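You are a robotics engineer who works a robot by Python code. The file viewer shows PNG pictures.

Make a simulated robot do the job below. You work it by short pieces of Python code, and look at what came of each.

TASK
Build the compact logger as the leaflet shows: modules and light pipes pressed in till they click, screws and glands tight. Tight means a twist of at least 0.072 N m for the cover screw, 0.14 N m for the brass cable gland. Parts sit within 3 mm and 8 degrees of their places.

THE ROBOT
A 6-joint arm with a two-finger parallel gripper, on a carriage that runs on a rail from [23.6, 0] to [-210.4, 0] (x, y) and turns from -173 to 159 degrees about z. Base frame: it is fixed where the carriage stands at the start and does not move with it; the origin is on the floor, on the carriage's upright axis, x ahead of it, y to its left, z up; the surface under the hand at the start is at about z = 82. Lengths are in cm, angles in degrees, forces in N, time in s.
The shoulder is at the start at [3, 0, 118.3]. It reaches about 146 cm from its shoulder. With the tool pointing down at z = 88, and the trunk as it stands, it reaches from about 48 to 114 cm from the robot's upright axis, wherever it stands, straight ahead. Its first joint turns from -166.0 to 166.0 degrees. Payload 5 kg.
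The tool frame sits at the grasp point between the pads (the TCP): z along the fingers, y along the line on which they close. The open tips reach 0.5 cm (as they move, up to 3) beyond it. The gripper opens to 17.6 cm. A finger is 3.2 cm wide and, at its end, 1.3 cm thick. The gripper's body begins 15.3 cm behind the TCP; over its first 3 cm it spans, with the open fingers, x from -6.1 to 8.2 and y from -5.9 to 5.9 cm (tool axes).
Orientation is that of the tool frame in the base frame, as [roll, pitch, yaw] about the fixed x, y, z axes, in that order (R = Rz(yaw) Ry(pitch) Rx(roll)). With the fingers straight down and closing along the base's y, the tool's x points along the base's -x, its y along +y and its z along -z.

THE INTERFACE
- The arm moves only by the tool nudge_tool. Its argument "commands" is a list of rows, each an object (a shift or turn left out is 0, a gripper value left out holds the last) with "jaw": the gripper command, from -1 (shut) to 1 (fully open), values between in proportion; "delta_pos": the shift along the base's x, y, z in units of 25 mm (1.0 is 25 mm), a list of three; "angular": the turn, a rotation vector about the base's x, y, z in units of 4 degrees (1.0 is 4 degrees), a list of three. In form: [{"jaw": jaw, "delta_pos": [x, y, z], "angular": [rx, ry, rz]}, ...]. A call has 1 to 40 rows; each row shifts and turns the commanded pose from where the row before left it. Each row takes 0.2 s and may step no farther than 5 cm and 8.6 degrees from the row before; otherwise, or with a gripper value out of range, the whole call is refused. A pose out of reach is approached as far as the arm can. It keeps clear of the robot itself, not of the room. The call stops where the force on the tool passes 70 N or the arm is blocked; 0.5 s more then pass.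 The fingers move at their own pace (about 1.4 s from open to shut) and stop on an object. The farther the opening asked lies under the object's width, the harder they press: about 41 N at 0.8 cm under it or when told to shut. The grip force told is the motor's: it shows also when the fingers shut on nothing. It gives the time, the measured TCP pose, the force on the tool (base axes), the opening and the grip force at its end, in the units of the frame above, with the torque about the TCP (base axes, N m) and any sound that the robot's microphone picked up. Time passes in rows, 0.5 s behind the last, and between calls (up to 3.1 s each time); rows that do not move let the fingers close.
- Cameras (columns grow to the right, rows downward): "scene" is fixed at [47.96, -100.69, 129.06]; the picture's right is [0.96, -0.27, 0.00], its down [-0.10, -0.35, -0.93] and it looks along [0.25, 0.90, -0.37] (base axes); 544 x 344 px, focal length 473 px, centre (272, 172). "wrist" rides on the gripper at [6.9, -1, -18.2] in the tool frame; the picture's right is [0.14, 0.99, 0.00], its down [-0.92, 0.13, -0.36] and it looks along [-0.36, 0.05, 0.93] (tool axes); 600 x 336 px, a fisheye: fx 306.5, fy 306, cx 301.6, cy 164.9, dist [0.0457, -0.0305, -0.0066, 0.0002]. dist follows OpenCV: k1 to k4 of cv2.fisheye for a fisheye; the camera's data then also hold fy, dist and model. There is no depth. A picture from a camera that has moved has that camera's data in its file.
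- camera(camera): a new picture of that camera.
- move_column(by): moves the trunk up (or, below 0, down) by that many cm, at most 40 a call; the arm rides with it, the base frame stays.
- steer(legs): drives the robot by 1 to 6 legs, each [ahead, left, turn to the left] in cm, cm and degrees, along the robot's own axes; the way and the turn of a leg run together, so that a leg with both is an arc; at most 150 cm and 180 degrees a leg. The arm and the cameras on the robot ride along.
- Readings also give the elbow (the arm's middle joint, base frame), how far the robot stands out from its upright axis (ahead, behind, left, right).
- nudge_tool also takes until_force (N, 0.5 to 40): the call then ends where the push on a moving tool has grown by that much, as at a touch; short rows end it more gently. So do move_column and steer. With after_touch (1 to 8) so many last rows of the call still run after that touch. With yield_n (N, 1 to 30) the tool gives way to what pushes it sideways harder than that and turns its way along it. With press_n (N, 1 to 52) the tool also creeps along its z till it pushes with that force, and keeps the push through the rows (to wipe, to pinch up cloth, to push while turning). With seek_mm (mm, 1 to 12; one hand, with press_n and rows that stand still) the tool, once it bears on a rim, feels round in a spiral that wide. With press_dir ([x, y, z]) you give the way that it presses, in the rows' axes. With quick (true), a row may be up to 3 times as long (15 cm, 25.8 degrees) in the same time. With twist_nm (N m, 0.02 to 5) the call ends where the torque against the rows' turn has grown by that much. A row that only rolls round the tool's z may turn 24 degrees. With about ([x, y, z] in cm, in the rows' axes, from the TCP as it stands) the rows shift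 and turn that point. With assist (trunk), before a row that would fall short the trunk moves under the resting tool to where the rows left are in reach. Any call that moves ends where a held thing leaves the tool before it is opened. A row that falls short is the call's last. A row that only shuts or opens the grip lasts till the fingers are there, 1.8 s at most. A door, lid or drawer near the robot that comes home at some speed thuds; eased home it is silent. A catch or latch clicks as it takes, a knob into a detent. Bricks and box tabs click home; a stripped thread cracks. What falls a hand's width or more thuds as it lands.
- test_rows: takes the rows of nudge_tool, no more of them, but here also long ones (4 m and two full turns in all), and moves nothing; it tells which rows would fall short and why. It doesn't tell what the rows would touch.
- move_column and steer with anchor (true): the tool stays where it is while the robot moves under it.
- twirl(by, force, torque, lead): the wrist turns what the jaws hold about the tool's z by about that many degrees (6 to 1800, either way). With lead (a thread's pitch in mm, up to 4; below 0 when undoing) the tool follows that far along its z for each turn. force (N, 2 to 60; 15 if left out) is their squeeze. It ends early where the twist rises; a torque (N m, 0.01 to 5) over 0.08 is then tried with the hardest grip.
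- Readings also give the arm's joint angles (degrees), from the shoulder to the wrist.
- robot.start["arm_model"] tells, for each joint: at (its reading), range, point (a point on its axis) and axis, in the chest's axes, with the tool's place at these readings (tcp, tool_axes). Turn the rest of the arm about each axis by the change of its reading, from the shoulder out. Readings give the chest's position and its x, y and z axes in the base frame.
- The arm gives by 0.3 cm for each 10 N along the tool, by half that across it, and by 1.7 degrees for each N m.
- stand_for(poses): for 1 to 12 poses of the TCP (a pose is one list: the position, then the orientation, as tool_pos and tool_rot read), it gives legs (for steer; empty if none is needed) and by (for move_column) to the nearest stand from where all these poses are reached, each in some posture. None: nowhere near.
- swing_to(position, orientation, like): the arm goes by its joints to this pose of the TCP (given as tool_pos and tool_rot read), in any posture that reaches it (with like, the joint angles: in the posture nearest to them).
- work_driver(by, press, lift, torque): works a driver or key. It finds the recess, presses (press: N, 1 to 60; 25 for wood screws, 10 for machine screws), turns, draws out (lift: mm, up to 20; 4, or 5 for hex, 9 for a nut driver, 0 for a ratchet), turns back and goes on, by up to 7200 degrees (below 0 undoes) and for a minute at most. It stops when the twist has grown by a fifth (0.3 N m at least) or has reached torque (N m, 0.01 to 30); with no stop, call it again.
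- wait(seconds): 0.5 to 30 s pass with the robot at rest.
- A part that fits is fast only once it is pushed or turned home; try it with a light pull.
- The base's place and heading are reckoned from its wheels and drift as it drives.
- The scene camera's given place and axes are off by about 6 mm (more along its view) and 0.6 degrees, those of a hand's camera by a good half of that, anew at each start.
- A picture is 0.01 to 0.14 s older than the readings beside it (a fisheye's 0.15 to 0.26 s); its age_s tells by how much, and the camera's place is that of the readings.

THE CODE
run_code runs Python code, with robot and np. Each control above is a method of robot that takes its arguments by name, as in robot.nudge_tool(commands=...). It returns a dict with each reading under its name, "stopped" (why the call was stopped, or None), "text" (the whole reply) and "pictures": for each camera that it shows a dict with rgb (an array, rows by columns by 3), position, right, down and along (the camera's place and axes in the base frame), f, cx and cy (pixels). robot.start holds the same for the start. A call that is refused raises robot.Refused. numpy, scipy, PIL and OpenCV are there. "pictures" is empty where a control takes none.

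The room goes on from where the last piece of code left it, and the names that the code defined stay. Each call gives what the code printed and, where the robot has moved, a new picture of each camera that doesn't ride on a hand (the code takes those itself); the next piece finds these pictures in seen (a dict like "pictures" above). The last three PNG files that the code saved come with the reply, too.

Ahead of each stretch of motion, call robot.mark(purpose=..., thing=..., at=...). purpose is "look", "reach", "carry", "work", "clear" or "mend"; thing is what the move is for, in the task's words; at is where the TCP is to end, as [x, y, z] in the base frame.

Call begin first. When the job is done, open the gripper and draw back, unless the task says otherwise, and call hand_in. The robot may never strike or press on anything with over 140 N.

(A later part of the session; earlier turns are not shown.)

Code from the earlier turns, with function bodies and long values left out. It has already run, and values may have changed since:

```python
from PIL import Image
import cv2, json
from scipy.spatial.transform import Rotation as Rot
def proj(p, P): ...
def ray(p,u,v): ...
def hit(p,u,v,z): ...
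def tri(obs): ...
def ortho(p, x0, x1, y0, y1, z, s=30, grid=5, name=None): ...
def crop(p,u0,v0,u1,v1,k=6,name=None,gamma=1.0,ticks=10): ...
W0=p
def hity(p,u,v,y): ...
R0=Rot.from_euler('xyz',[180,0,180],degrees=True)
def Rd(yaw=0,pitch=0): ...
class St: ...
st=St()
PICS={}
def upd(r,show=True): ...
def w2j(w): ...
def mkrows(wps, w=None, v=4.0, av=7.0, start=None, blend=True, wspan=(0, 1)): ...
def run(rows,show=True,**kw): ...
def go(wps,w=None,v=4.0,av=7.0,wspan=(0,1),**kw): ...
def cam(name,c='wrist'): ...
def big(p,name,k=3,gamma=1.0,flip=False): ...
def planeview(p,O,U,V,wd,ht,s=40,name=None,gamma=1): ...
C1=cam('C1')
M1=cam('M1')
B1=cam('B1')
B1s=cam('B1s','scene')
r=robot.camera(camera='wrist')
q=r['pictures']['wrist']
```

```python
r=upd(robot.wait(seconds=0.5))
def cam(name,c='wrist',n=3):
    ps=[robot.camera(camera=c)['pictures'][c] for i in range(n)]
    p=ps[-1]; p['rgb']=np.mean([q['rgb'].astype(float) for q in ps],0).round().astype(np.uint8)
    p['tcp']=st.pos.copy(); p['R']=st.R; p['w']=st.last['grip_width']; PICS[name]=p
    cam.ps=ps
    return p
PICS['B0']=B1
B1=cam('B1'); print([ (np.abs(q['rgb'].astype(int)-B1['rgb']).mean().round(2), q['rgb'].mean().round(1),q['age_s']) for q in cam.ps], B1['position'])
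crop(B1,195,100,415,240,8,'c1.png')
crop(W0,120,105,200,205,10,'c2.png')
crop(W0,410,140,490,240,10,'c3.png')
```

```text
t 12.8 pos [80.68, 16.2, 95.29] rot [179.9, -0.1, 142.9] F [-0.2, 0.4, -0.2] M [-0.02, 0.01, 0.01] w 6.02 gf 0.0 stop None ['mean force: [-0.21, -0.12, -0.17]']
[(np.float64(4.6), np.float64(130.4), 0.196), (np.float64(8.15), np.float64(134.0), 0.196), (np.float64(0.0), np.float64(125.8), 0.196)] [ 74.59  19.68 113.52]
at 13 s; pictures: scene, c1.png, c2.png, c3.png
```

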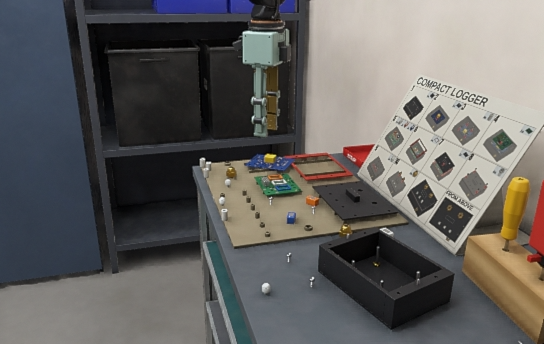

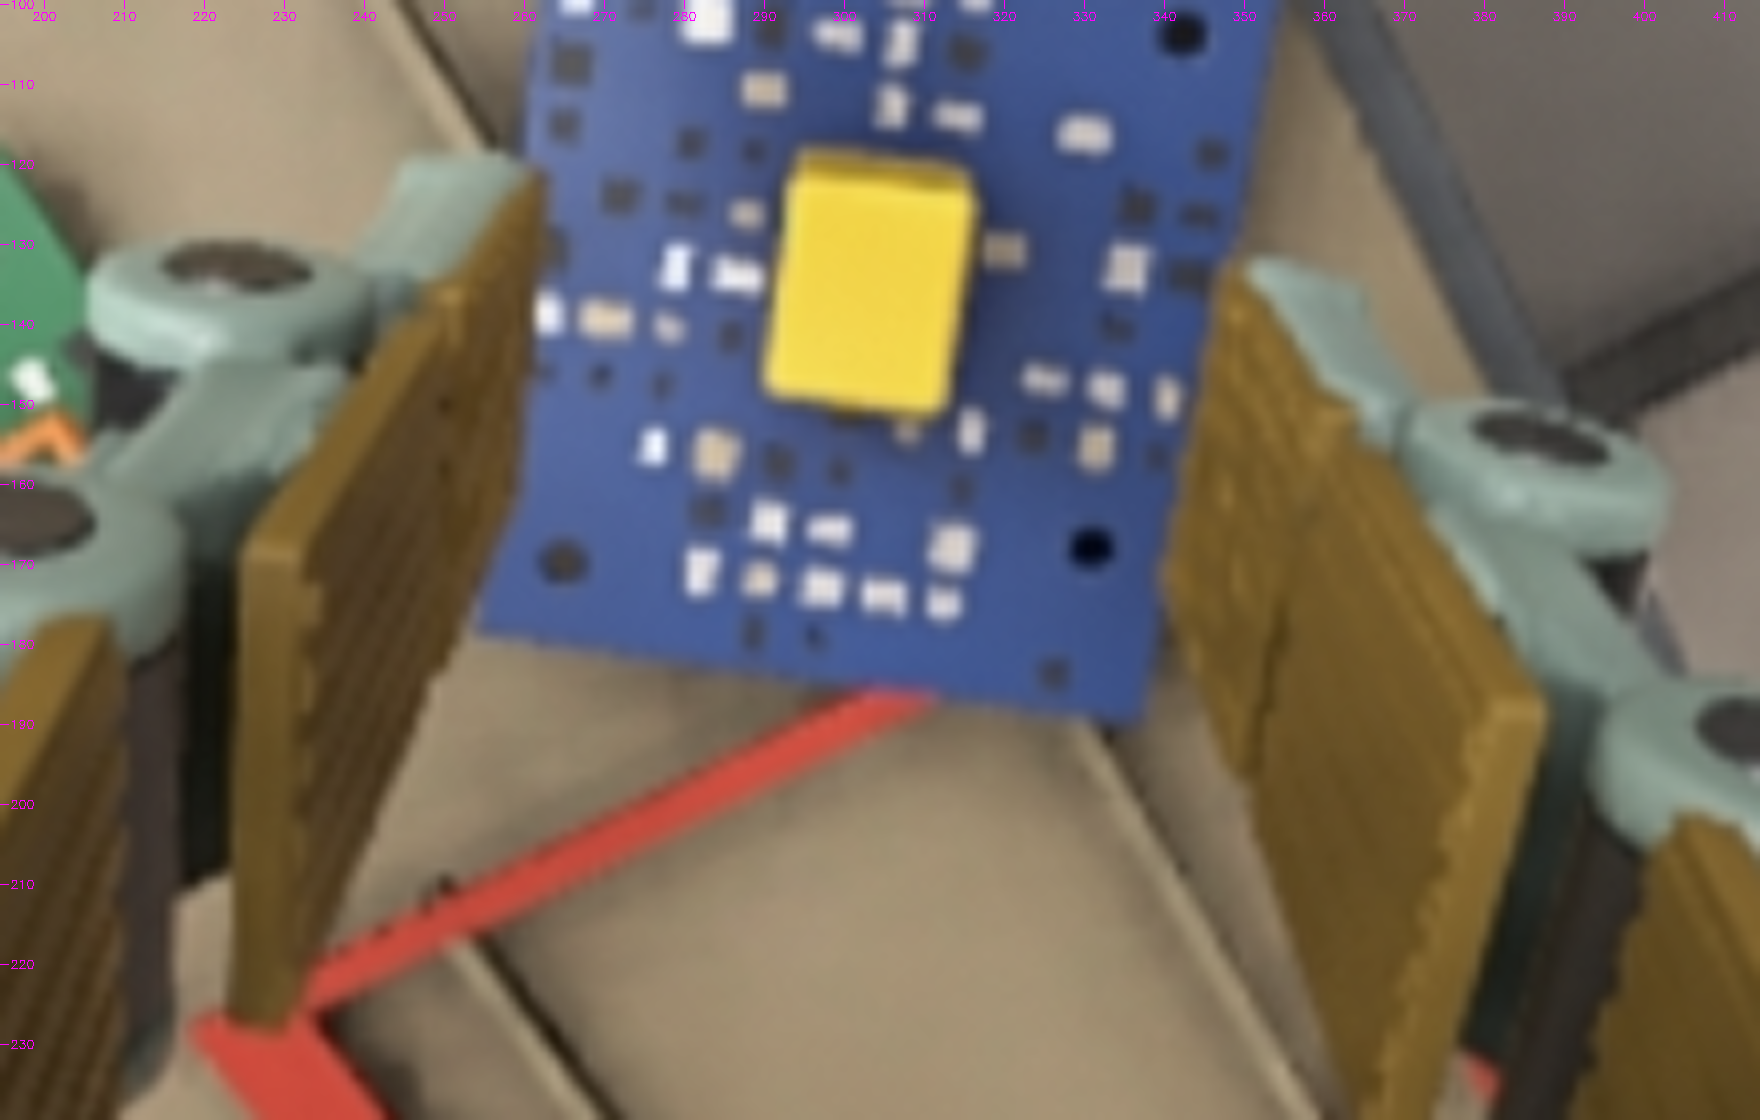

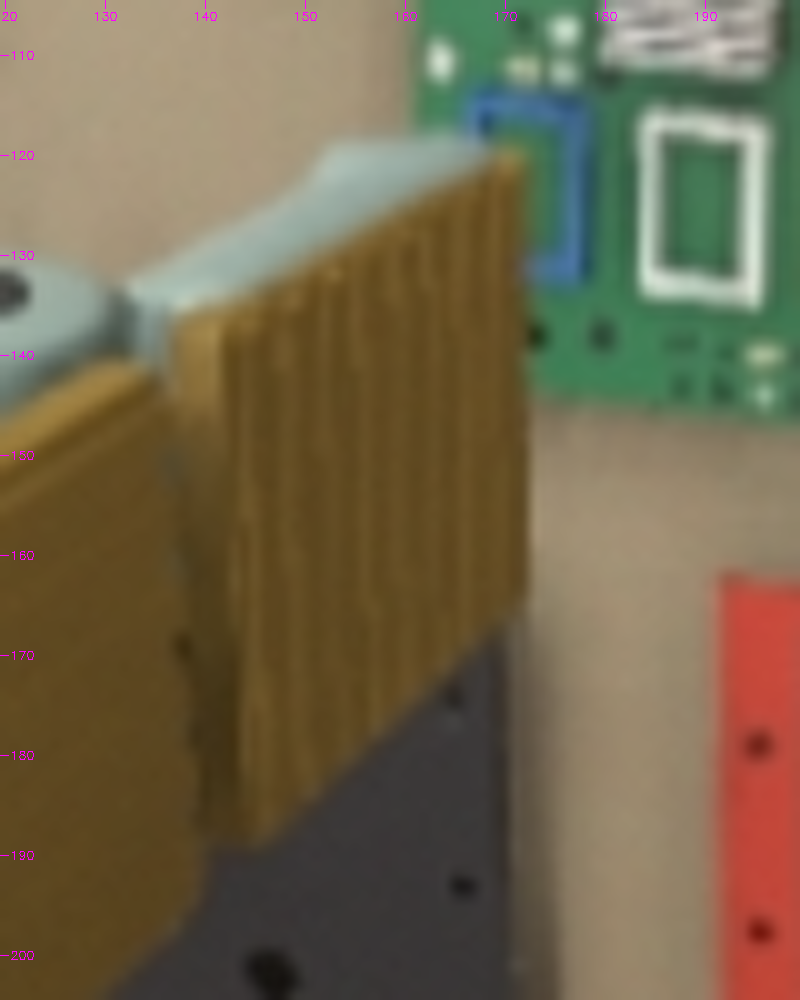

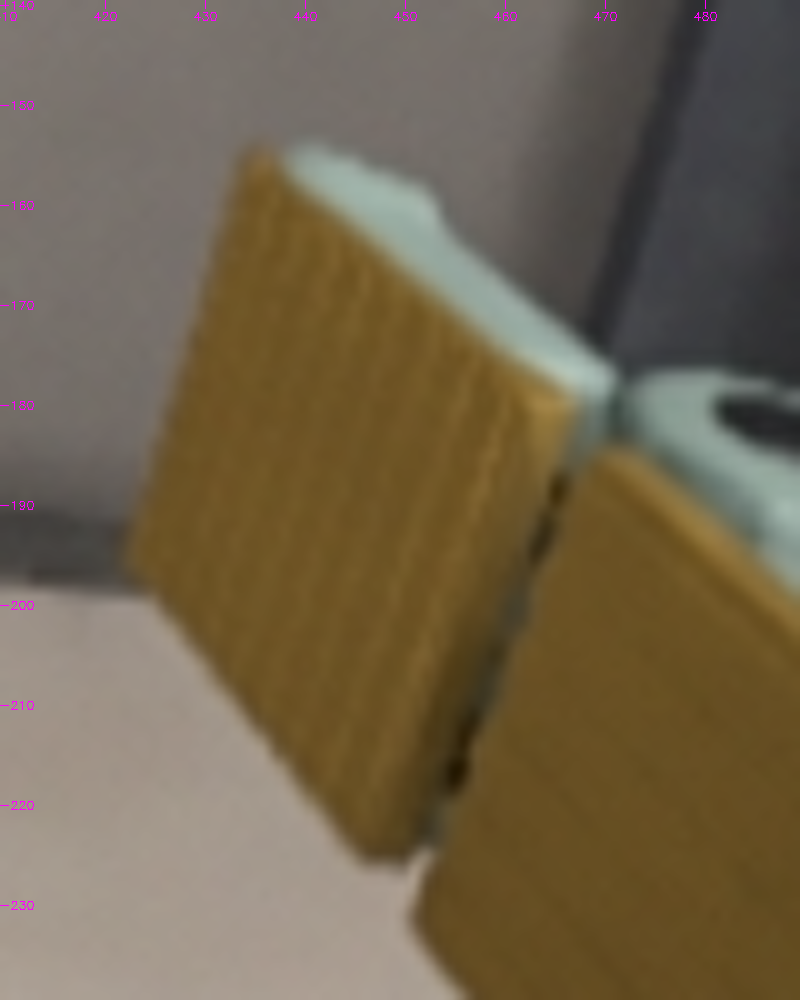

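```python
from scipy.optimize import least_squares
def blob(p,u,v,r=4,sign=-1,it=4,ch=None):
    g=p['rgb'].astype(float); g=g.mean(2) if ch is None else g@np.array(ch,float)
    for i in range(it):
        n=int(r*1.5+2); a=np.arange(-n,n+.01,0.25); U,V=np.meshgrid(u+a,v+a)
        G=cv2.remap(g.astype(np.float32),U.astype(np.float32),V.astype(np.float32),cv2.INTER_LINEAR)*sign
        D=np.hypot(U-u,V-v); bg=np.median(G[(D>r)&(D<r*1.3+0.5)]); pk=G[D<=r].max()
        w=np.clip((G-bg)/(pk-bg+1e-9)-0.3,0,0.45)*(D<=r)
        if w.sum()==0: break
        u=(U*w).sum()/w.sum(); v=(V*w).sum()/w.sum()
    return float(u),float(v)
# nominal camera in the tool frame
TC0=np.array([6.89,-0.73,-18.25]); al=np.array([-0.3578,0.0500,0.9324]); ri=np.array([0.1383,0.9904,0.0]); al/=np.linalg.norm(al); ri-=al*(ri@al); ri/=np.linalg.norm(ri)
RC0=Rot.from_matrix(np.stack([ri,np.cross(al,ri),al],1))
def toolcam(he=np.zeros(6)):
    R=(Rot.from_rotvec(np.radians(he[3:]))*RC0).as_matrix()
    return dict(position=TC0+he[:3],right=R[:,0],down=R[:,1],along=R[:,2],f=306.5,fy=306.0,cx=301.6,cy=164.9,dist=W0['dist'],model='fisheye')
tc=toolcam()
for w,pts in ((17.59,[(171.8,119.3,-1),(172.5,164.8,-1),(434.3,153.8,1),(421.7,196.5,1)]),(6.02,[(262.7,121.2,-1),(259.3,162.5,-1),(347.3,132.2,1),(339.3,172,1)])):
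    for u,v,sg in pts: print(w,hity(tc,u,v,sg*w/2).round(2))
OBS={}
def add(pic,name,X,Y,k=3,r=3.5,sign=-1,ch=None,sd=0.3):
    u,v=(X+.5)/k-.5,(Y+.5)/k-.5
    if sign: 
        u2,v2=blob(PICS[pic],u,v,r,sign,ch=ch)
        if np.hypot(u2-u,v2-v)>1.5: print('moved',pic,name,round(u2-u,1),round(v2-v,1))
        u,v=u2,v2
    OBS[(pic,name)]=(u,v,sd)
PICS['S0']=cam('S0','scene',n=6); S0=PICS['S0']
for n,X,Y in [('b1',826,341),('b2',718,451),('b3',816,514),('b4',896,437),('g1',502,304),('g2',650,318),('g3',626,428),('k1',588,538),('k2',588,594),('k3',589,648),('k4',843,572),('k5',836,628),('k6',829,680),('v1',499,580),('v2',501,633)]: add('W0',n,X,Y,r=2.6)
for n,X,Y in [('sp1',928,131),('sp2',865,145),('sp3',784,109),('sp4',369,93)]: add('W0',n,X,Y,r=2.2)
for n,X,Y in [('b1',1550,168),('b2',1443,348),('b3',1555,411),('b4',1627,287),('g1',1103,177),('g2',1338,164),('g3',1314,341),('k1',1262,526),('k2',1258,610),('k3',1253,688),('k4',1576,484),('k5',1564,563),('v0',1115,544),('v1',1117,630),('v2',1118,708),('v3',719,585),('v5',757,742),('vl1',1002,539),('vl2',912,548),('vl3',823,557),('h1',276,372)]: add('M1',n,X,Y,r=3.3)
for n,X,Y in [('h1',1085,268),('h2',1103,500),('h3',589,341),('h4',644,558),('g1',1703,361),('v0',1607,631),('vl1',1552,612),('v5',1295,755),('v4',1324,686)]: add('C1',n,X,Y,r=3.3)
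add('C1','sp4',1648,47,r=2.2)
for n,X,Y in [('b1',830,244),('b2',800,508),('b3',998,502),('b4',1033,310),('g1',405,511),('g2',579,393),('k1',723,735),('k2',778,803),('k3',828,863),('v2',713,907)]:
    add('B0',n,X,Y,r=4)
    u,v=OBS[('B0',n)][:2]
    P=hit(PICS['B0'],u,v,84); u,v=proj(B1,P); add('B1',n,u,v,k=1,r=4)
    print(n,np.round(OBS[('B0',n)],1),np.round(OBS[('B1',n)],1),np.round([u,v],1))
```

```text
17.59 [ 1.59 -8.8   0.91]
17.59 [-1.77 -8.8   1.02]
17.59 [ 1.95  8.8  -0.19]
17.59 [-1.21  8.8  -0.22]
6.02 [ 1.11 -3.01  5.22]
6.02 [-2.64 -3.01  5.86]
6.02 [2.1  3.01 1.37]
6.02 [-0.84  3.01  1.45]
b1 [276.6  81.1   0.3] [275.   82.    0.3] [275.9  81.9]
b2 [266.5 168.9   0.3] [264.9 170.    0.3] [265.6 169.5]
b3 [3.324e+02 1.672e+02 3.000e-01] [3.310e+02 1.679e+02 3.000e-01] [331.5 167.8]
b4 [3.438e+02 1.030e+02 3.000e-01] [3.424e+02 1.038e+02 3.000e-01] [342.9 103.9]
g1 [134.7 170.2   0.3] [132.9 171.2   0.3] [133.8 170.8]
g2 [192.6 131.    0.3] [191.  131.7   0.3] [191.9 131.6]
k1 [240.9 244.6   0.3] [239.4 245.7   0.3] [239.9 245.2]
k2 [259.1 267.4   0.3] [257.5 268.1   0.3] [258.1 268. ]
k3 [275.8 287.4   0.3] [274.2 288.3   0.3] [274.8 287.9]
v2 [2.375e+02 3.018e+02 3.000e-01] [2.362e+02 3.029e+02 3.000e-01] [236.5 302.3]
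at 13 s; pictures: none, as the robot has not moved
```

```python
np.set_printoptions(suppress=True,precision=3,linewidth=150)
def campose(p):
    R=Rot.from_matrix(np.stack([p['right'],p['down'],p['along']],1)); return np.array(p['position']),R
def withpose(p,pos,R):
    q=dict(p); M=R.as_matrix(); q.update(position=pos,right=M[:,0],down=M[:,1],along=M[:,2]); return q
def toolpose0(p):
    # tool pose from the two readings that go with a picture
    pos,R=campose(p); Rt=R*RC0.inv(); t=pos-Rt.apply(TC0)
    return (t+p['tcp'])/2,Rt
UNSET={'L1','L2','C1','M1','B0'}
def corrected(name,he,dp,sc):
    p=PICS[name]
    if p.get('model'):
        t,Rt=toolpose0(p); t=t+dp[:3]; Rt=Rot.from_rotvec(np.radians(dp[3:]))*Rt
        q=withpose(p,t+Rt.apply(TC0+he[:3]),Rt*Rot.from_rotvec(np.radians(he[3:]))*RC0); q['t']=t; q['Rt']=Rt; return q
    pos,R=campose(p); return withpose(p,pos+sc[:3],Rot.from_rotvec(np.radians(sc[3:]))*R)
FING=[]  # (opening, u, v, side y, side x)
FING+=[(17.59,171.8,119.3,-1,1),(17.59,172.5,164.8,-1,-1),(17.59,434.3,153.8,1,1),(17.59,421.7,196.5,1,-1),(6.02,262.7,121.2,-1,1),(6.02,259.3,162.5,-1,-1),(6.02,347.3,132.2,1,1),(6.02,339.3,172,1,-1)]
SYM=[]  # mirrored pairs (left uv, right uv)
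def dsk(p,X,Y,r): return blob(p,(X+.5)/3-.5,(Y+.5)/3-.5,r,-1)
SYM+=[(dsk(C1,340,405,11),dsk(C1,1468,550,11)),(dsk(C1,157,509,13),dsk(C1,1627,686,13)),(dsk(B1,675,400,11),dsk(B1,1163,464,11)),(dsk(B1,584,496,14),dsk(B1,1255,580,14))]
print(np.round(SYM,1))
class Cal: pass
CAL=Cal(); CAL.he=np.zeros(6); CAL.sc=np.zeros(6); CAL.dp={}; CAL.L={}
PRI=[]   # extra priors: functions of the landmark dict
def bundle(show=True):
    cnt={}
    for (pc,n) in OBS: cnt[n]=cnt.get(n,0)+1
    lm=sorted(n for n in cnt if cnt[n]>=2); pcs=sorted({pc for pc,n in OBS if n in lm and PICS[pc].get('model')})
    L0=[CAL.L[n] if n in CAL.L else tri([(PICS[pc],*OBS[(pc,m)][:2]) for pc,m in OBS if m==n])[0] for n in lm]
    ws=sorted({f[0] for f in FING})
    x0=np.r_[CAL.he,CAL.sc,np.ravel([CAL.dp.get(pc,np.zeros(6)) for pc in pcs]),np.ravel(L0),1.55,0.0,np.full(len(ws),2.0),np.tile([2,8,-3.],len(SYM))]
    byp={}
    for (pc,n),o in OBS.items():
        if n in lm: byp.setdefault(pc,[]).append((lm.index(n),)+o)
    byp={k:np.array(v) for k,v in byp.items()}
    def unpack(x):
        i=12; dp=x[i:i+6*len(pcs)].reshape(-1,6); i+=6*len(pcs); L=x[i:i+3*len(lm)].reshape(-1,3); i+=3*len(lm)
        return x[:6],x[6:12],dict(zip(pcs,dp)),L,x[i],x[i+1],x[i+2:i+2+len(ws)],x[i+2+len(ws):].reshape(-1,3)
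    def res(x,det=False):
        he,sc,dp,L,xp,dw,zt,sy=unpack(x); out=[he/[.3,.3,.3,.35,.35,.35],sc/[.7,.7,.7,.6,.6,.6],[(xp-1.6)/0.1,dw/0.1]]; D={}
        for pc in pcs: out.append(dp[pc]/([.2,.2,.2,.5,.5,.5] if pc in UNSET else [.06,.06,.06,.12,.12,.12]))
        for pc,a in byp.items():
            q=corrected(pc,he,dp.get(pc),sc); e=proj(q,L[a[:,0].astype(int)])-a[:,1:3]; out.append((e/a[:,3:4]).ravel()); D[pc]=e
        tc=toolcam(he)
        e=np.array([proj(tc,[sx*xp,sg*(w/2+dw),zt[ws.index(w)]])-[u,v] for w,u,v,sg,sx in FING]); out.append(e.ravel()/0.6); D['fing']=e
        e=np.array([np.r_[proj(tc,s*[1,-1,1])-l,proj(tc,s)-r] for s,(l,r) in zip(sy,SYM)]); out.append(e.ravel()/0.5); D['sym']=e
        LD=dict(zip(lm,L))
        for f in PRI: out.append(np.ravel(f(LD)))
        return D if det else np.concatenate([np.ravel(o) for o in out])
    s=least_squares(res,x0,loss='soft_l1',f_scale=1.5)
    he,sc,dp,L,xp,dw,zt,sy=unpack(s.x); CAL.he,CAL.sc,CAL.dp,CAL.L=he,sc,dp,dict(zip(lm,L)); CAL.zt=dict(zip(ws,zt))
    if show:
        sd=np.sqrt(np.diag(np.linalg.inv(s.jac.T@s.jac)))
        print('he',he,'+-',sd[:6]); print('sc',sc); print('xp',round(xp,2),'dw',round(dw,2),'zt',dict(zip(ws,zt.round(2))))
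        D=res(s.x,True)
        for pc in D:
            print(pc,'rms',np.sqrt((D[pc]**2).mean()).round(2),dp.get(pc,''), [(lm[int(byp[pc][i,0])],D[pc][i].round(1)) for i in range(len(D[pc])) if pc in byp and np.abs(D[pc][i]).max()>0.9])
def CP(name): return corrected(name,CAL.he,CAL.dp.get(name,np.zeros(6)),CAL.sc)
# scene points
def adds(n,X,Y,u0,v0,k,r=2,sign=-1,sd=0.4,pic='S0'): add(pic,n,u0+(X+.5)/k-.5,v0+(Y+.5)/k-.5,k=1,r=r,sign=sign,sd=sd)
for n,X,Y in [('h1',638,235),('h2',919,143),('h3',1186,623),('h4',1486,493)]: adds(n,X,Y,250,215,8)
for n,X,Y in [('g1',630,418),('vl1',1122,429),('vl2',1171,481),('vl3',1223,532),('v3',1321,602),('v5',1593,566),('v0',1091,371),('sp4',273,564),('k3',1133,283),('k1',1019,299)]: adds(n,X,Y,190,140,8,r=1.8)
OBS.pop(('S0','k3')); OBS.pop(('S0','k1'))
for n,X,Y in [('p1',1025,258),('p2',1346,458),('p3',1055,531),('p4',827,372),('d1',785,158),('d2',1347,519)]: adds(n,X,Y,250,215,8,r=2.2,sign=1,sd=0.6)
for n,X,Y in [('p1',998,506),('p2',745,538),('p3',740,352),('p4',940,322),('d1',1099,397),('d2',611,462)]: add('C1',n,X,Y,r=3,sign=1,sd=0.5)
for n,X,Y in [('h1',305,258),('h2',403,618)]: adds(n,X,Y,0,80,10,r=1.8,pic='W0')
for n,X,Y in [('p4',245,354),('p1',356,637),('p3',97,417),('p2',151,697),('d1',328,451)]: adds(n,X,Y,0,80,10,r=2,sign=1,sd=0.6,pic='W0')
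bundle()
for n,P in CAL.L.items(): print(n,P.round(2))
```

```text
[[[116.  129.4]
  [486.6 184.2]]

 [[ 51.9 166.7]
  [543.7 224.2]]

 [[224.5 132.9]
  [394.5 147.9]]

 [[194.6 163.8]
  [417.8 192.3]]]
moved S0 sp4 -0.1 -1.9
moved S0 k3 -0.0 -2.4
moved S0 k1 0.7 2.5
he [-0.074 -0.226 -0.013  0.046 -0.265  0.195] +- [0.079 0.067 0.283 0.153 0.2   0.099]
sc [ 0.043 -0.782 -0.096 -0.307 -0.546 -0.315]
xp 1.59 dw -0.0 zt {6.02: np.float64(2.74), 17.59: np.float64(0.27)}
W0 rms 0.16 [ 0.025 -0.006  0.017 -0.035 -0.021  0.031] []
M1 rms 0.05 [-0.109 -0.114 -0.053 -0.211 -0.03   0.058] []
C1 rms 0.09 [-0.014  0.2   -0.045  0.121  0.075 -0.048] []
B0 rms 0.07 [ 0.045 -0.005  0.079 -0.076 -0.     0.039] []
B1 rms 0.06 [-0.018  0.006 -0.014  0.001 -0.005 -0.01 ] []
S0 rms 0.21  []
fing rms 0.34  []
sym rms 1.97  []
b1 [76.01 15.75 83.68]
b2 [83.3  10.17 83.93]
b3 [86.47 16.31 84.02]
b4 [81.08 20.42 83.82]
d1 [ 81.64 -34.69  88.22]
d2 [ 85.89 -50.33  88.37]
g1 [75.86 -3.67 83.73]
g2 [75.87  5.52 83.71]
g3 [82.66  4.35 83.64]
h1 [ 77.73 -35.77  87.46]
h2 [ 85.43 -33.65  87.43]
h3 [ 82.03 -51.38  87.47]
h4 [ 89.7  -49.24  87.52]
k1 [90.17  2.11 83.86]
k2 [94.17  2.1  83.86]
k3 [98.17  2.09 83.86]
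k4 [90.17 18.32 83.88]
k5 [94.17 18.29 83.9 ]
p1 [ 86.58 -36.95  86.12]
p2 [ 89.01 -45.81  86.18]
p3 [ 82.13 -46.5   86.22]
p4 [ 80.35 -39.94  86.13]
sp4 [ 63.54 -12.69  85.  ]
v0 [90.19 -4.14 83.91]
v1 [94.14 -4.16 83.97]
v2 [98.14 -4.18 83.97]
v3 [ 90.16 -20.34  83.88]
v5 [ 98.15 -20.35  83.88]
vl1 [89.42 -8.66 83.89]
vl2 [ 89.41 -12.25  83.88]
vl3 [ 89.36 -15.85  83.95]
at 13 s; pictures: none, as the robot has not moved
```

```python
SYM.clear(); bundle()
HOLES=np.array([[-4.6,-3.4,0],[4.6,-3.4,0],[3.4,3.4,0],[-3.4,3.4,0]])
def kabsch(M,P):
    M=np.asarray(M,float);P=np.asarray(P,float); mc,pc=M.mean(0),P.mean(0)
    R,_=Rot.align_vectors(P-pc,M-mc); return pc-R.apply(mc),R,(R.apply(M-mc)+pc-P)
tb,Rb,e=kabsch(HOLES,[CAL.L[n] for n in ('b1','b2','b3','b4')]); print(tb,Rb.as_euler('xyz',degrees=True),e)
tc_,Rc_,e=kabsch(HOLES,[CAL.L[n] for n in ('p2','p1','p4','p3')]); print(tc_,Rc_.as_euler('xyz',degrees=True),e)
q=CP('B1'); print('tool',q['t'],q['Rt'].as_euler('xyz',degrees=True))
def uvc(X,Y,u0,v0,k): return u0+(X+.5)/k-.5,v0+(Y+.5)/k-.5
cs=[uvc(X,Y,195,100,8) for X,Y in [(787,172),(977,197),(945,418),(761,394)]]
for z in (85.5,86,86.5): print(z,[Rb.inv().apply(hit(q,u,v,z)-tb).round(2) for u,v in cs])
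print('base',[Rb.inv().apply(hit(q,*uvc(X,Y,195,100,8),83.82)-tb).round(2) for X,Y in [(797,148),(971,170)]])
def draw(p,pts,name,box,k=8,gamma=1,lines=()):
    im=crop(p,*box,k=k,gamma=gamma)
    f=lambda P:tuple(np.round((proj(p,P)-box[:2]+.5)*k-.5).astype(int).tolist())
    for P in pts: cv2.drawMarker(im,f(P),(255,0,255),cv2.MARKER_CROSS,9,1)
    for l in lines:
        for a,b in zip(l[:-1],l[1:]): cv2.line(im,f(a),f(b),(0,255,0),1)
    Image.fromarray(im).save(name)
draw(CP('S0'),[tb+Rb.apply([a*1.3,b*1.05,z]) for a in(-1,1) for b in (-1,1) for z in (0,2)],'c1.png',(240,140,300,175),k=20)
```

```text
he [-0.079 -0.198 -0.003  0.133 -0.252  0.161] +- [0.078 0.068 0.283 0.159 0.199 0.114]
sc [ 0.098 -0.764 -0.044 -0.348 -0.561 -0.28 ]
xp 1.59 dw -0.0 zt {6.02: np.float64(2.75), 17.59: np.float64(0.28)}
W0 rms 0.15 [ 0.023  0.     0.014 -0.006 -0.013  0.027] []
M1 rms 0.05 [-0.102 -0.124 -0.036 -0.193 -0.05   0.05 ] []
C1 rms 0.09 [ 0.006  0.188 -0.014  0.174  0.049 -0.044] []
B0 rms 0.07 [ 0.043 -0.01   0.076 -0.082 -0.009  0.034] []
B1 rms 0.06 [-0.019  0.001 -0.015 -0.002 -0.008 -0.015] []
S0 rms 0.21  []
fing rms 0.34  []
code11:59: RuntimeWarning: Mean of empty slice.
  print(pc,'rms',np.sqrt((D[pc]**2).mean()).round(2),dp.get(pc,''), [(lm[int(byp[pc][i,0])],D[pc][i].round(1)) for i in range(len(D[pc])) if pc in byp and np.abs(D[pc][i]).max()>0.9])
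numpy/_core/_methods.py:144: RuntimeWarning: invalid value encountered in scalar divide
  ret = ret.dtype.type(ret / rcount)
sym rms nan  []
[81.707 15.645 83.83 ] [  0.881  -1.585 -37.347] [[-0.009  0.004 -0.003]
 [ 0.007  0.001  0.003]
 [ 0.006 -0.007 -0.004]
 [-0.004  0.002  0.004]]
[ 84.535 -42.315  86.197] [  0.239   0.539 105.493] [[ 0.014 -0.019  0.011]
 [-0.01  -0.008 -0.011]
 [-0.016  0.013  0.015]
 [ 0.011  0.014 -0.015]]
tool [80.592 16.163 95.266] [179.903   0.015 142.847]
85.5 [array([-1.32, -1.14,  1.73]), array([-1.34,  1.1 ,  1.69]), array([1.43, 1.14, 1.61]), array([ 1.44, -1.1 ,  1.65])]
86 [array([-1.43, -1.13,  2.23]), array([-1.44,  1.07,  2.19]), array([1.28, 1.11, 2.12]), array([ 1.29, -1.09,  2.15])]
86.5 [array([-1.53, -1.13,  2.73]), array([-1.54,  1.04,  2.7 ]), array([1.13, 1.08, 2.62]), array([ 1.13, -1.08,  2.66])]
base [array([-1.29, -1.08,  0.04]), array([-1.32,  1.09,  0.01])]
at 13 s; pictures: c1.png
```

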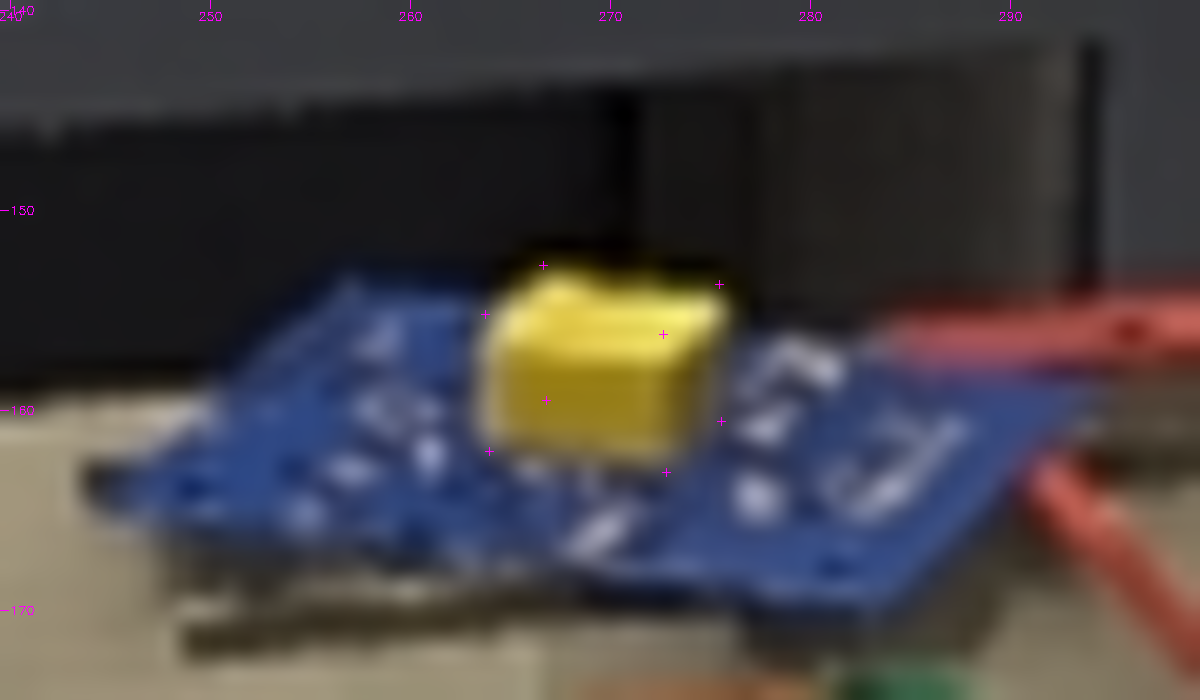

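```python
def sync(name):
    q=CP(name); st.pos=q['t'].copy(); st.R=q['Rt']
def grip(w,n=1,**kw):
    return run([dict(jaw=w2j(w),delta_pos=[0,0,0],angular=[0,0,0]) for i in range(n)],**kw)
def settle(t=0.5,show=True): return upd(robot.wait(seconds=t),show)
sync('B1')
G=tb+Rb.apply([0,0,3.2]); RG=Rb*R0
robot.mark(purpose='reach',thing='blue board',at=G.tolist())
go([(G+[0,0,3],RG),(G,RG)],w=4.0,v=2.0)
settle()
B2=cam('B2'); big(B2,'B2.png'); print(G,RG.as_euler('xyz',degrees=True))
crop(cam('B2s','scene'),240,120,300,175,k=14,name='c1.png');
```

```text
t 14.6 pos [81.71, 15.87, 86.91] rot [179.1, 1.4, 142.8] F [-0.8, -0.6, 0.3] M [0.08, -0.05, 0.04] w 3.97 gf 0.1 stop None ["joints allow a turn about the tool's z of: [120.0, -220.0]"]
t 15.2 pos [81.71, 15.87, 86.89] rot [179.1, 1.4, 142.8] F [-0.1, -0.7, 1.0] M [0.03, -0.02, -0.02] w 3.97 gf 0.1 stop None ['mean force: [-0.21, -0.12, 0.43]']
[81.607 15.66  87.028] [179.119   1.585 142.653]
at 15 s; pictures: scene, B2.png, c1.png
```

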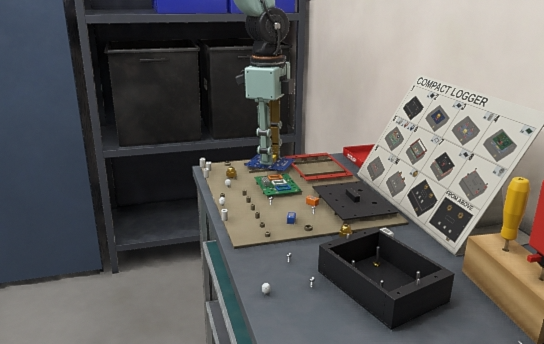

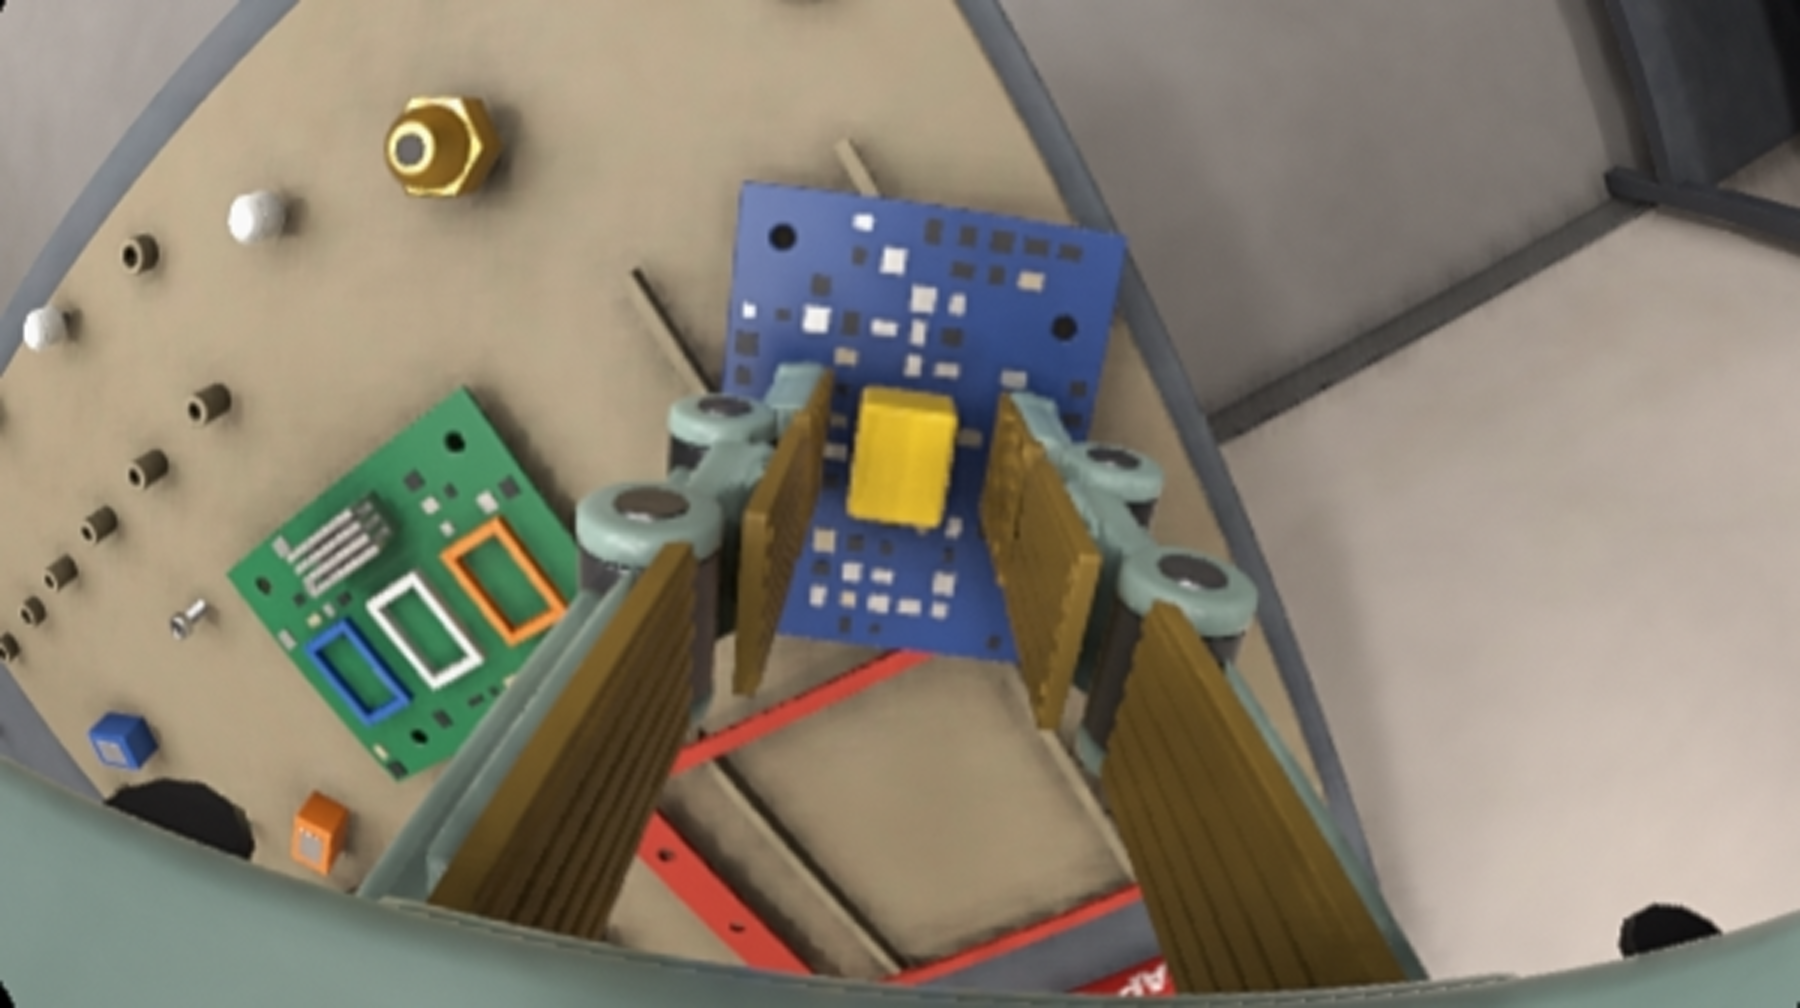

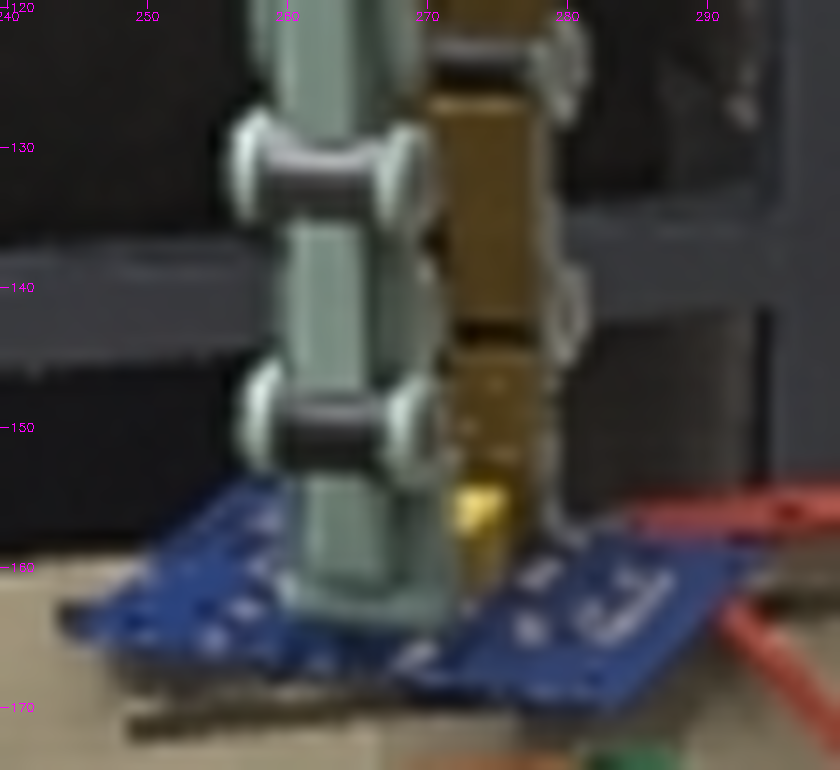

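```python
import warnings; warnings.filterwarnings('ignore')
def rad(n): return {'b':.29,'g':.29,'k':.22,'v':.25,'h':.22,'p':.2,'d':.2,'s':.25}[n[0]]
def track(pic,names,sign=None,sd=0.3,solve=True):
    q=CP(pic)
    for n in names:
        P=CAL.L[n]; u,v=proj(q,P); r=rad(n)*q['f']/np.linalg.norm(P-q['position'])+1.6
        sg=sign or (1 if n[0] in 'pd' else -1)
        add(pic,n,u,v,k=1,r=r,sign=sg,sd=(0.6 if sg>0 else sd))
    if solve: pnp(pic)
def pnp(pic,show=True):
    a=[(CAL.L[n],o) for (pc,n),o in OBS.items() if pc==pic and n in CAL.L]
    P=np.array([x[0] for x in a]); o=np.array([x[1] for x in a])
    f=lambda dp:np.r_[dp/[.07,.07,.07,.12,.12,.12],((proj(corrected(pic,CAL.he,dp,CAL.sc),P)-o[:,:2])/o[:,2:]).ravel()]
    s=least_squares(f,np.zeros(6),loss='soft_l1'); CAL.dp[pic]=s.x; q=CP(pic)
    if show: print(pic,'dp',s.x,'tool',q['t'].round(2),q['Rt'].as_euler('xyz',degrees=True).round(2),'maxres',np.abs(proj(q,P)-o[:,:2]).max().round(2))
track('B2',['b1','b4','g1','g2','k2','k3'])
add('B2','g4',419,736,r=3.3); add('M1','g4',1147,355,r=3.3)
for pc,X,Y,r in (('B2',410,149,6.5),('B0',563,175,5),('W0',730,219,2)): add(pc,'gl1',X,Y,r=r,sd=0.5)
for pc,X,Y in (('B2',133,255),('B0',305,245)): add(pc,'t1',X,Y,r=2.5,sd=0.6)
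OBS.pop(('B2','t1'));OBS.pop(('B0','t1'))
bundle(); print(CP('B2')['t'],G)
robot.mark(purpose='carry',thing='blue board',at=[84.5,-42.3,86.5])
grip(1.2)
```

```text
moved B2 k3 3.6 -1.9
B2 dp [ 0.021 -0.045 -0.033 -0.018 -0.079  0.015] tool [81.62 15.84 86.89] [179.03   1.47 142.84] maxres 3.39
he [-0.09  -0.223 -0.006  0.072 -0.226  0.146] +- [0.07  0.063 0.281 0.147 0.168 0.112]
sc [ 0.143 -0.757 -0.087 -0.297 -0.492 -0.276]
xp 1.59 dw -0.0 zt {6.02: np.float64(2.74), 17.59: np.float64(0.28)}
W0 rms 0.17 [ 0.024  0.005  0.02  -0.011 -0.011  0.023] []
M1 rms 0.06 [-0.091 -0.1   -0.038 -0.183  0.053  0.038] []
C1 rms 0.09 [ 0.009  0.232 -0.046  0.16   0.103 -0.056] []
B0 rms 0.1 [ 0.046  0.001  0.106 -0.023  0.124  0.063] []
B1 rms 0.14 [-0.027  0.015 -0.011  0.02   0.051  0.006] []
S0 rms 0.21  []
B2 rms 0.72 [ 0.005 -0.024 -0.01  -0.016 -0.09  -0.018] [('k3', array([-2.7,  1. ]))]
fing rms 0.34  []
sym rms nan  []
[81.602 15.866 86.914] [81.607 15.66  87.028]
t 16.1 pos [81.71, 15.87, 86.89] rot [179.1, 1.3, 142.8] F [-0.1, -0.7, 0.0] M [0.02, 0.08, 0.01] w 2.2 gf 38.7 stop None ['mean force: [-0.09, -0.29, 0.13]', "joints allow a turn about the tool's z of: [120.0, -220.0]"]
at 16 s; pictures: scene
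```

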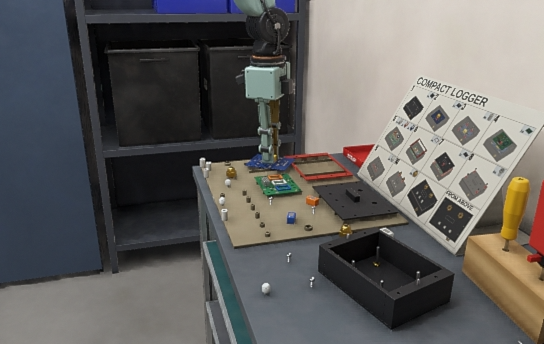

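```python
OBS.pop(('B2','k3'))
B3=cam('B3')
st.cmd=np.array([81.60,15.85,86.92]); st.cR=CP('B2')['Rt']
def run(rows,show=True,**kw):
    r=robot.nudge_tool(commands=rows,**kw); st.jaw=rows[-1].get('jaw',st.jaw); upd(r,show)
    if r['stopped'] or any(k in kw for k in ('press_n','yield_n','seek_mm')) :
        st.cmd=st.pos.copy(); st.cR=st.R
    else:
        for w in rows:
            st.cmd=st.cmd+2.5*np.array(w['delta_pos']); st.cR=Rot.from_rotvec(np.radians(4*np.array(w['angular'])))*st.cR
    return r
def go(wps,w=None,v=4.0,av=7.0,wspan=(0,1),**kw):
    rows=mkrows(wps,w,v,av,start=(st.cmd,st.cR),wspan=wspan)
    assert len(rows)<=40,len(rows)
    return run(rows,**kw)
def rel(d,dR=None,**kw): return go([(st.cmd+np.array(d,float),(dR*st.cR) if dR is not None else st.cR)],**kw)
CY=105.4
wps=[(st.cmd+[0,0,4],st.cR),([82,8,95],Rd(-18)),([84.3,-35,95],Rd(90)),([84.53,-42.3,92.5],Rd(CY))]
print(robot.test_rows(commands=mkrows(wps))['text'])
go(wps); settle()
B4=cam('B4'); big(B4,'B4.png',gamma=0.7); big(B3,'B3.png',gamma=0.7)
```

```text
every row is in reach
t 21.4 pos [84.49, -42.16, 92.37] rot [179.8, 0.2, -74.9] F [0.4, -0.9, -0.9] M [-0.01, 0.0, -0.01] w 2.2 gf 38.2 stop None ["joints allow a turn about the tool's z of: [300.0, -40.0]"]
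t 21.9 pos [84.52, -42.14, 92.4] rot [179.7, 0.2, -74.9] F [0.5, -0.4, -0.2] M [-0.01, 0.01, -0.02] w 2.2 gf 38.1 stop None ['mean force: [0.29, -0.15, -0.64]']
at 22 s; pictures: scene, B4.png, B3.png
```

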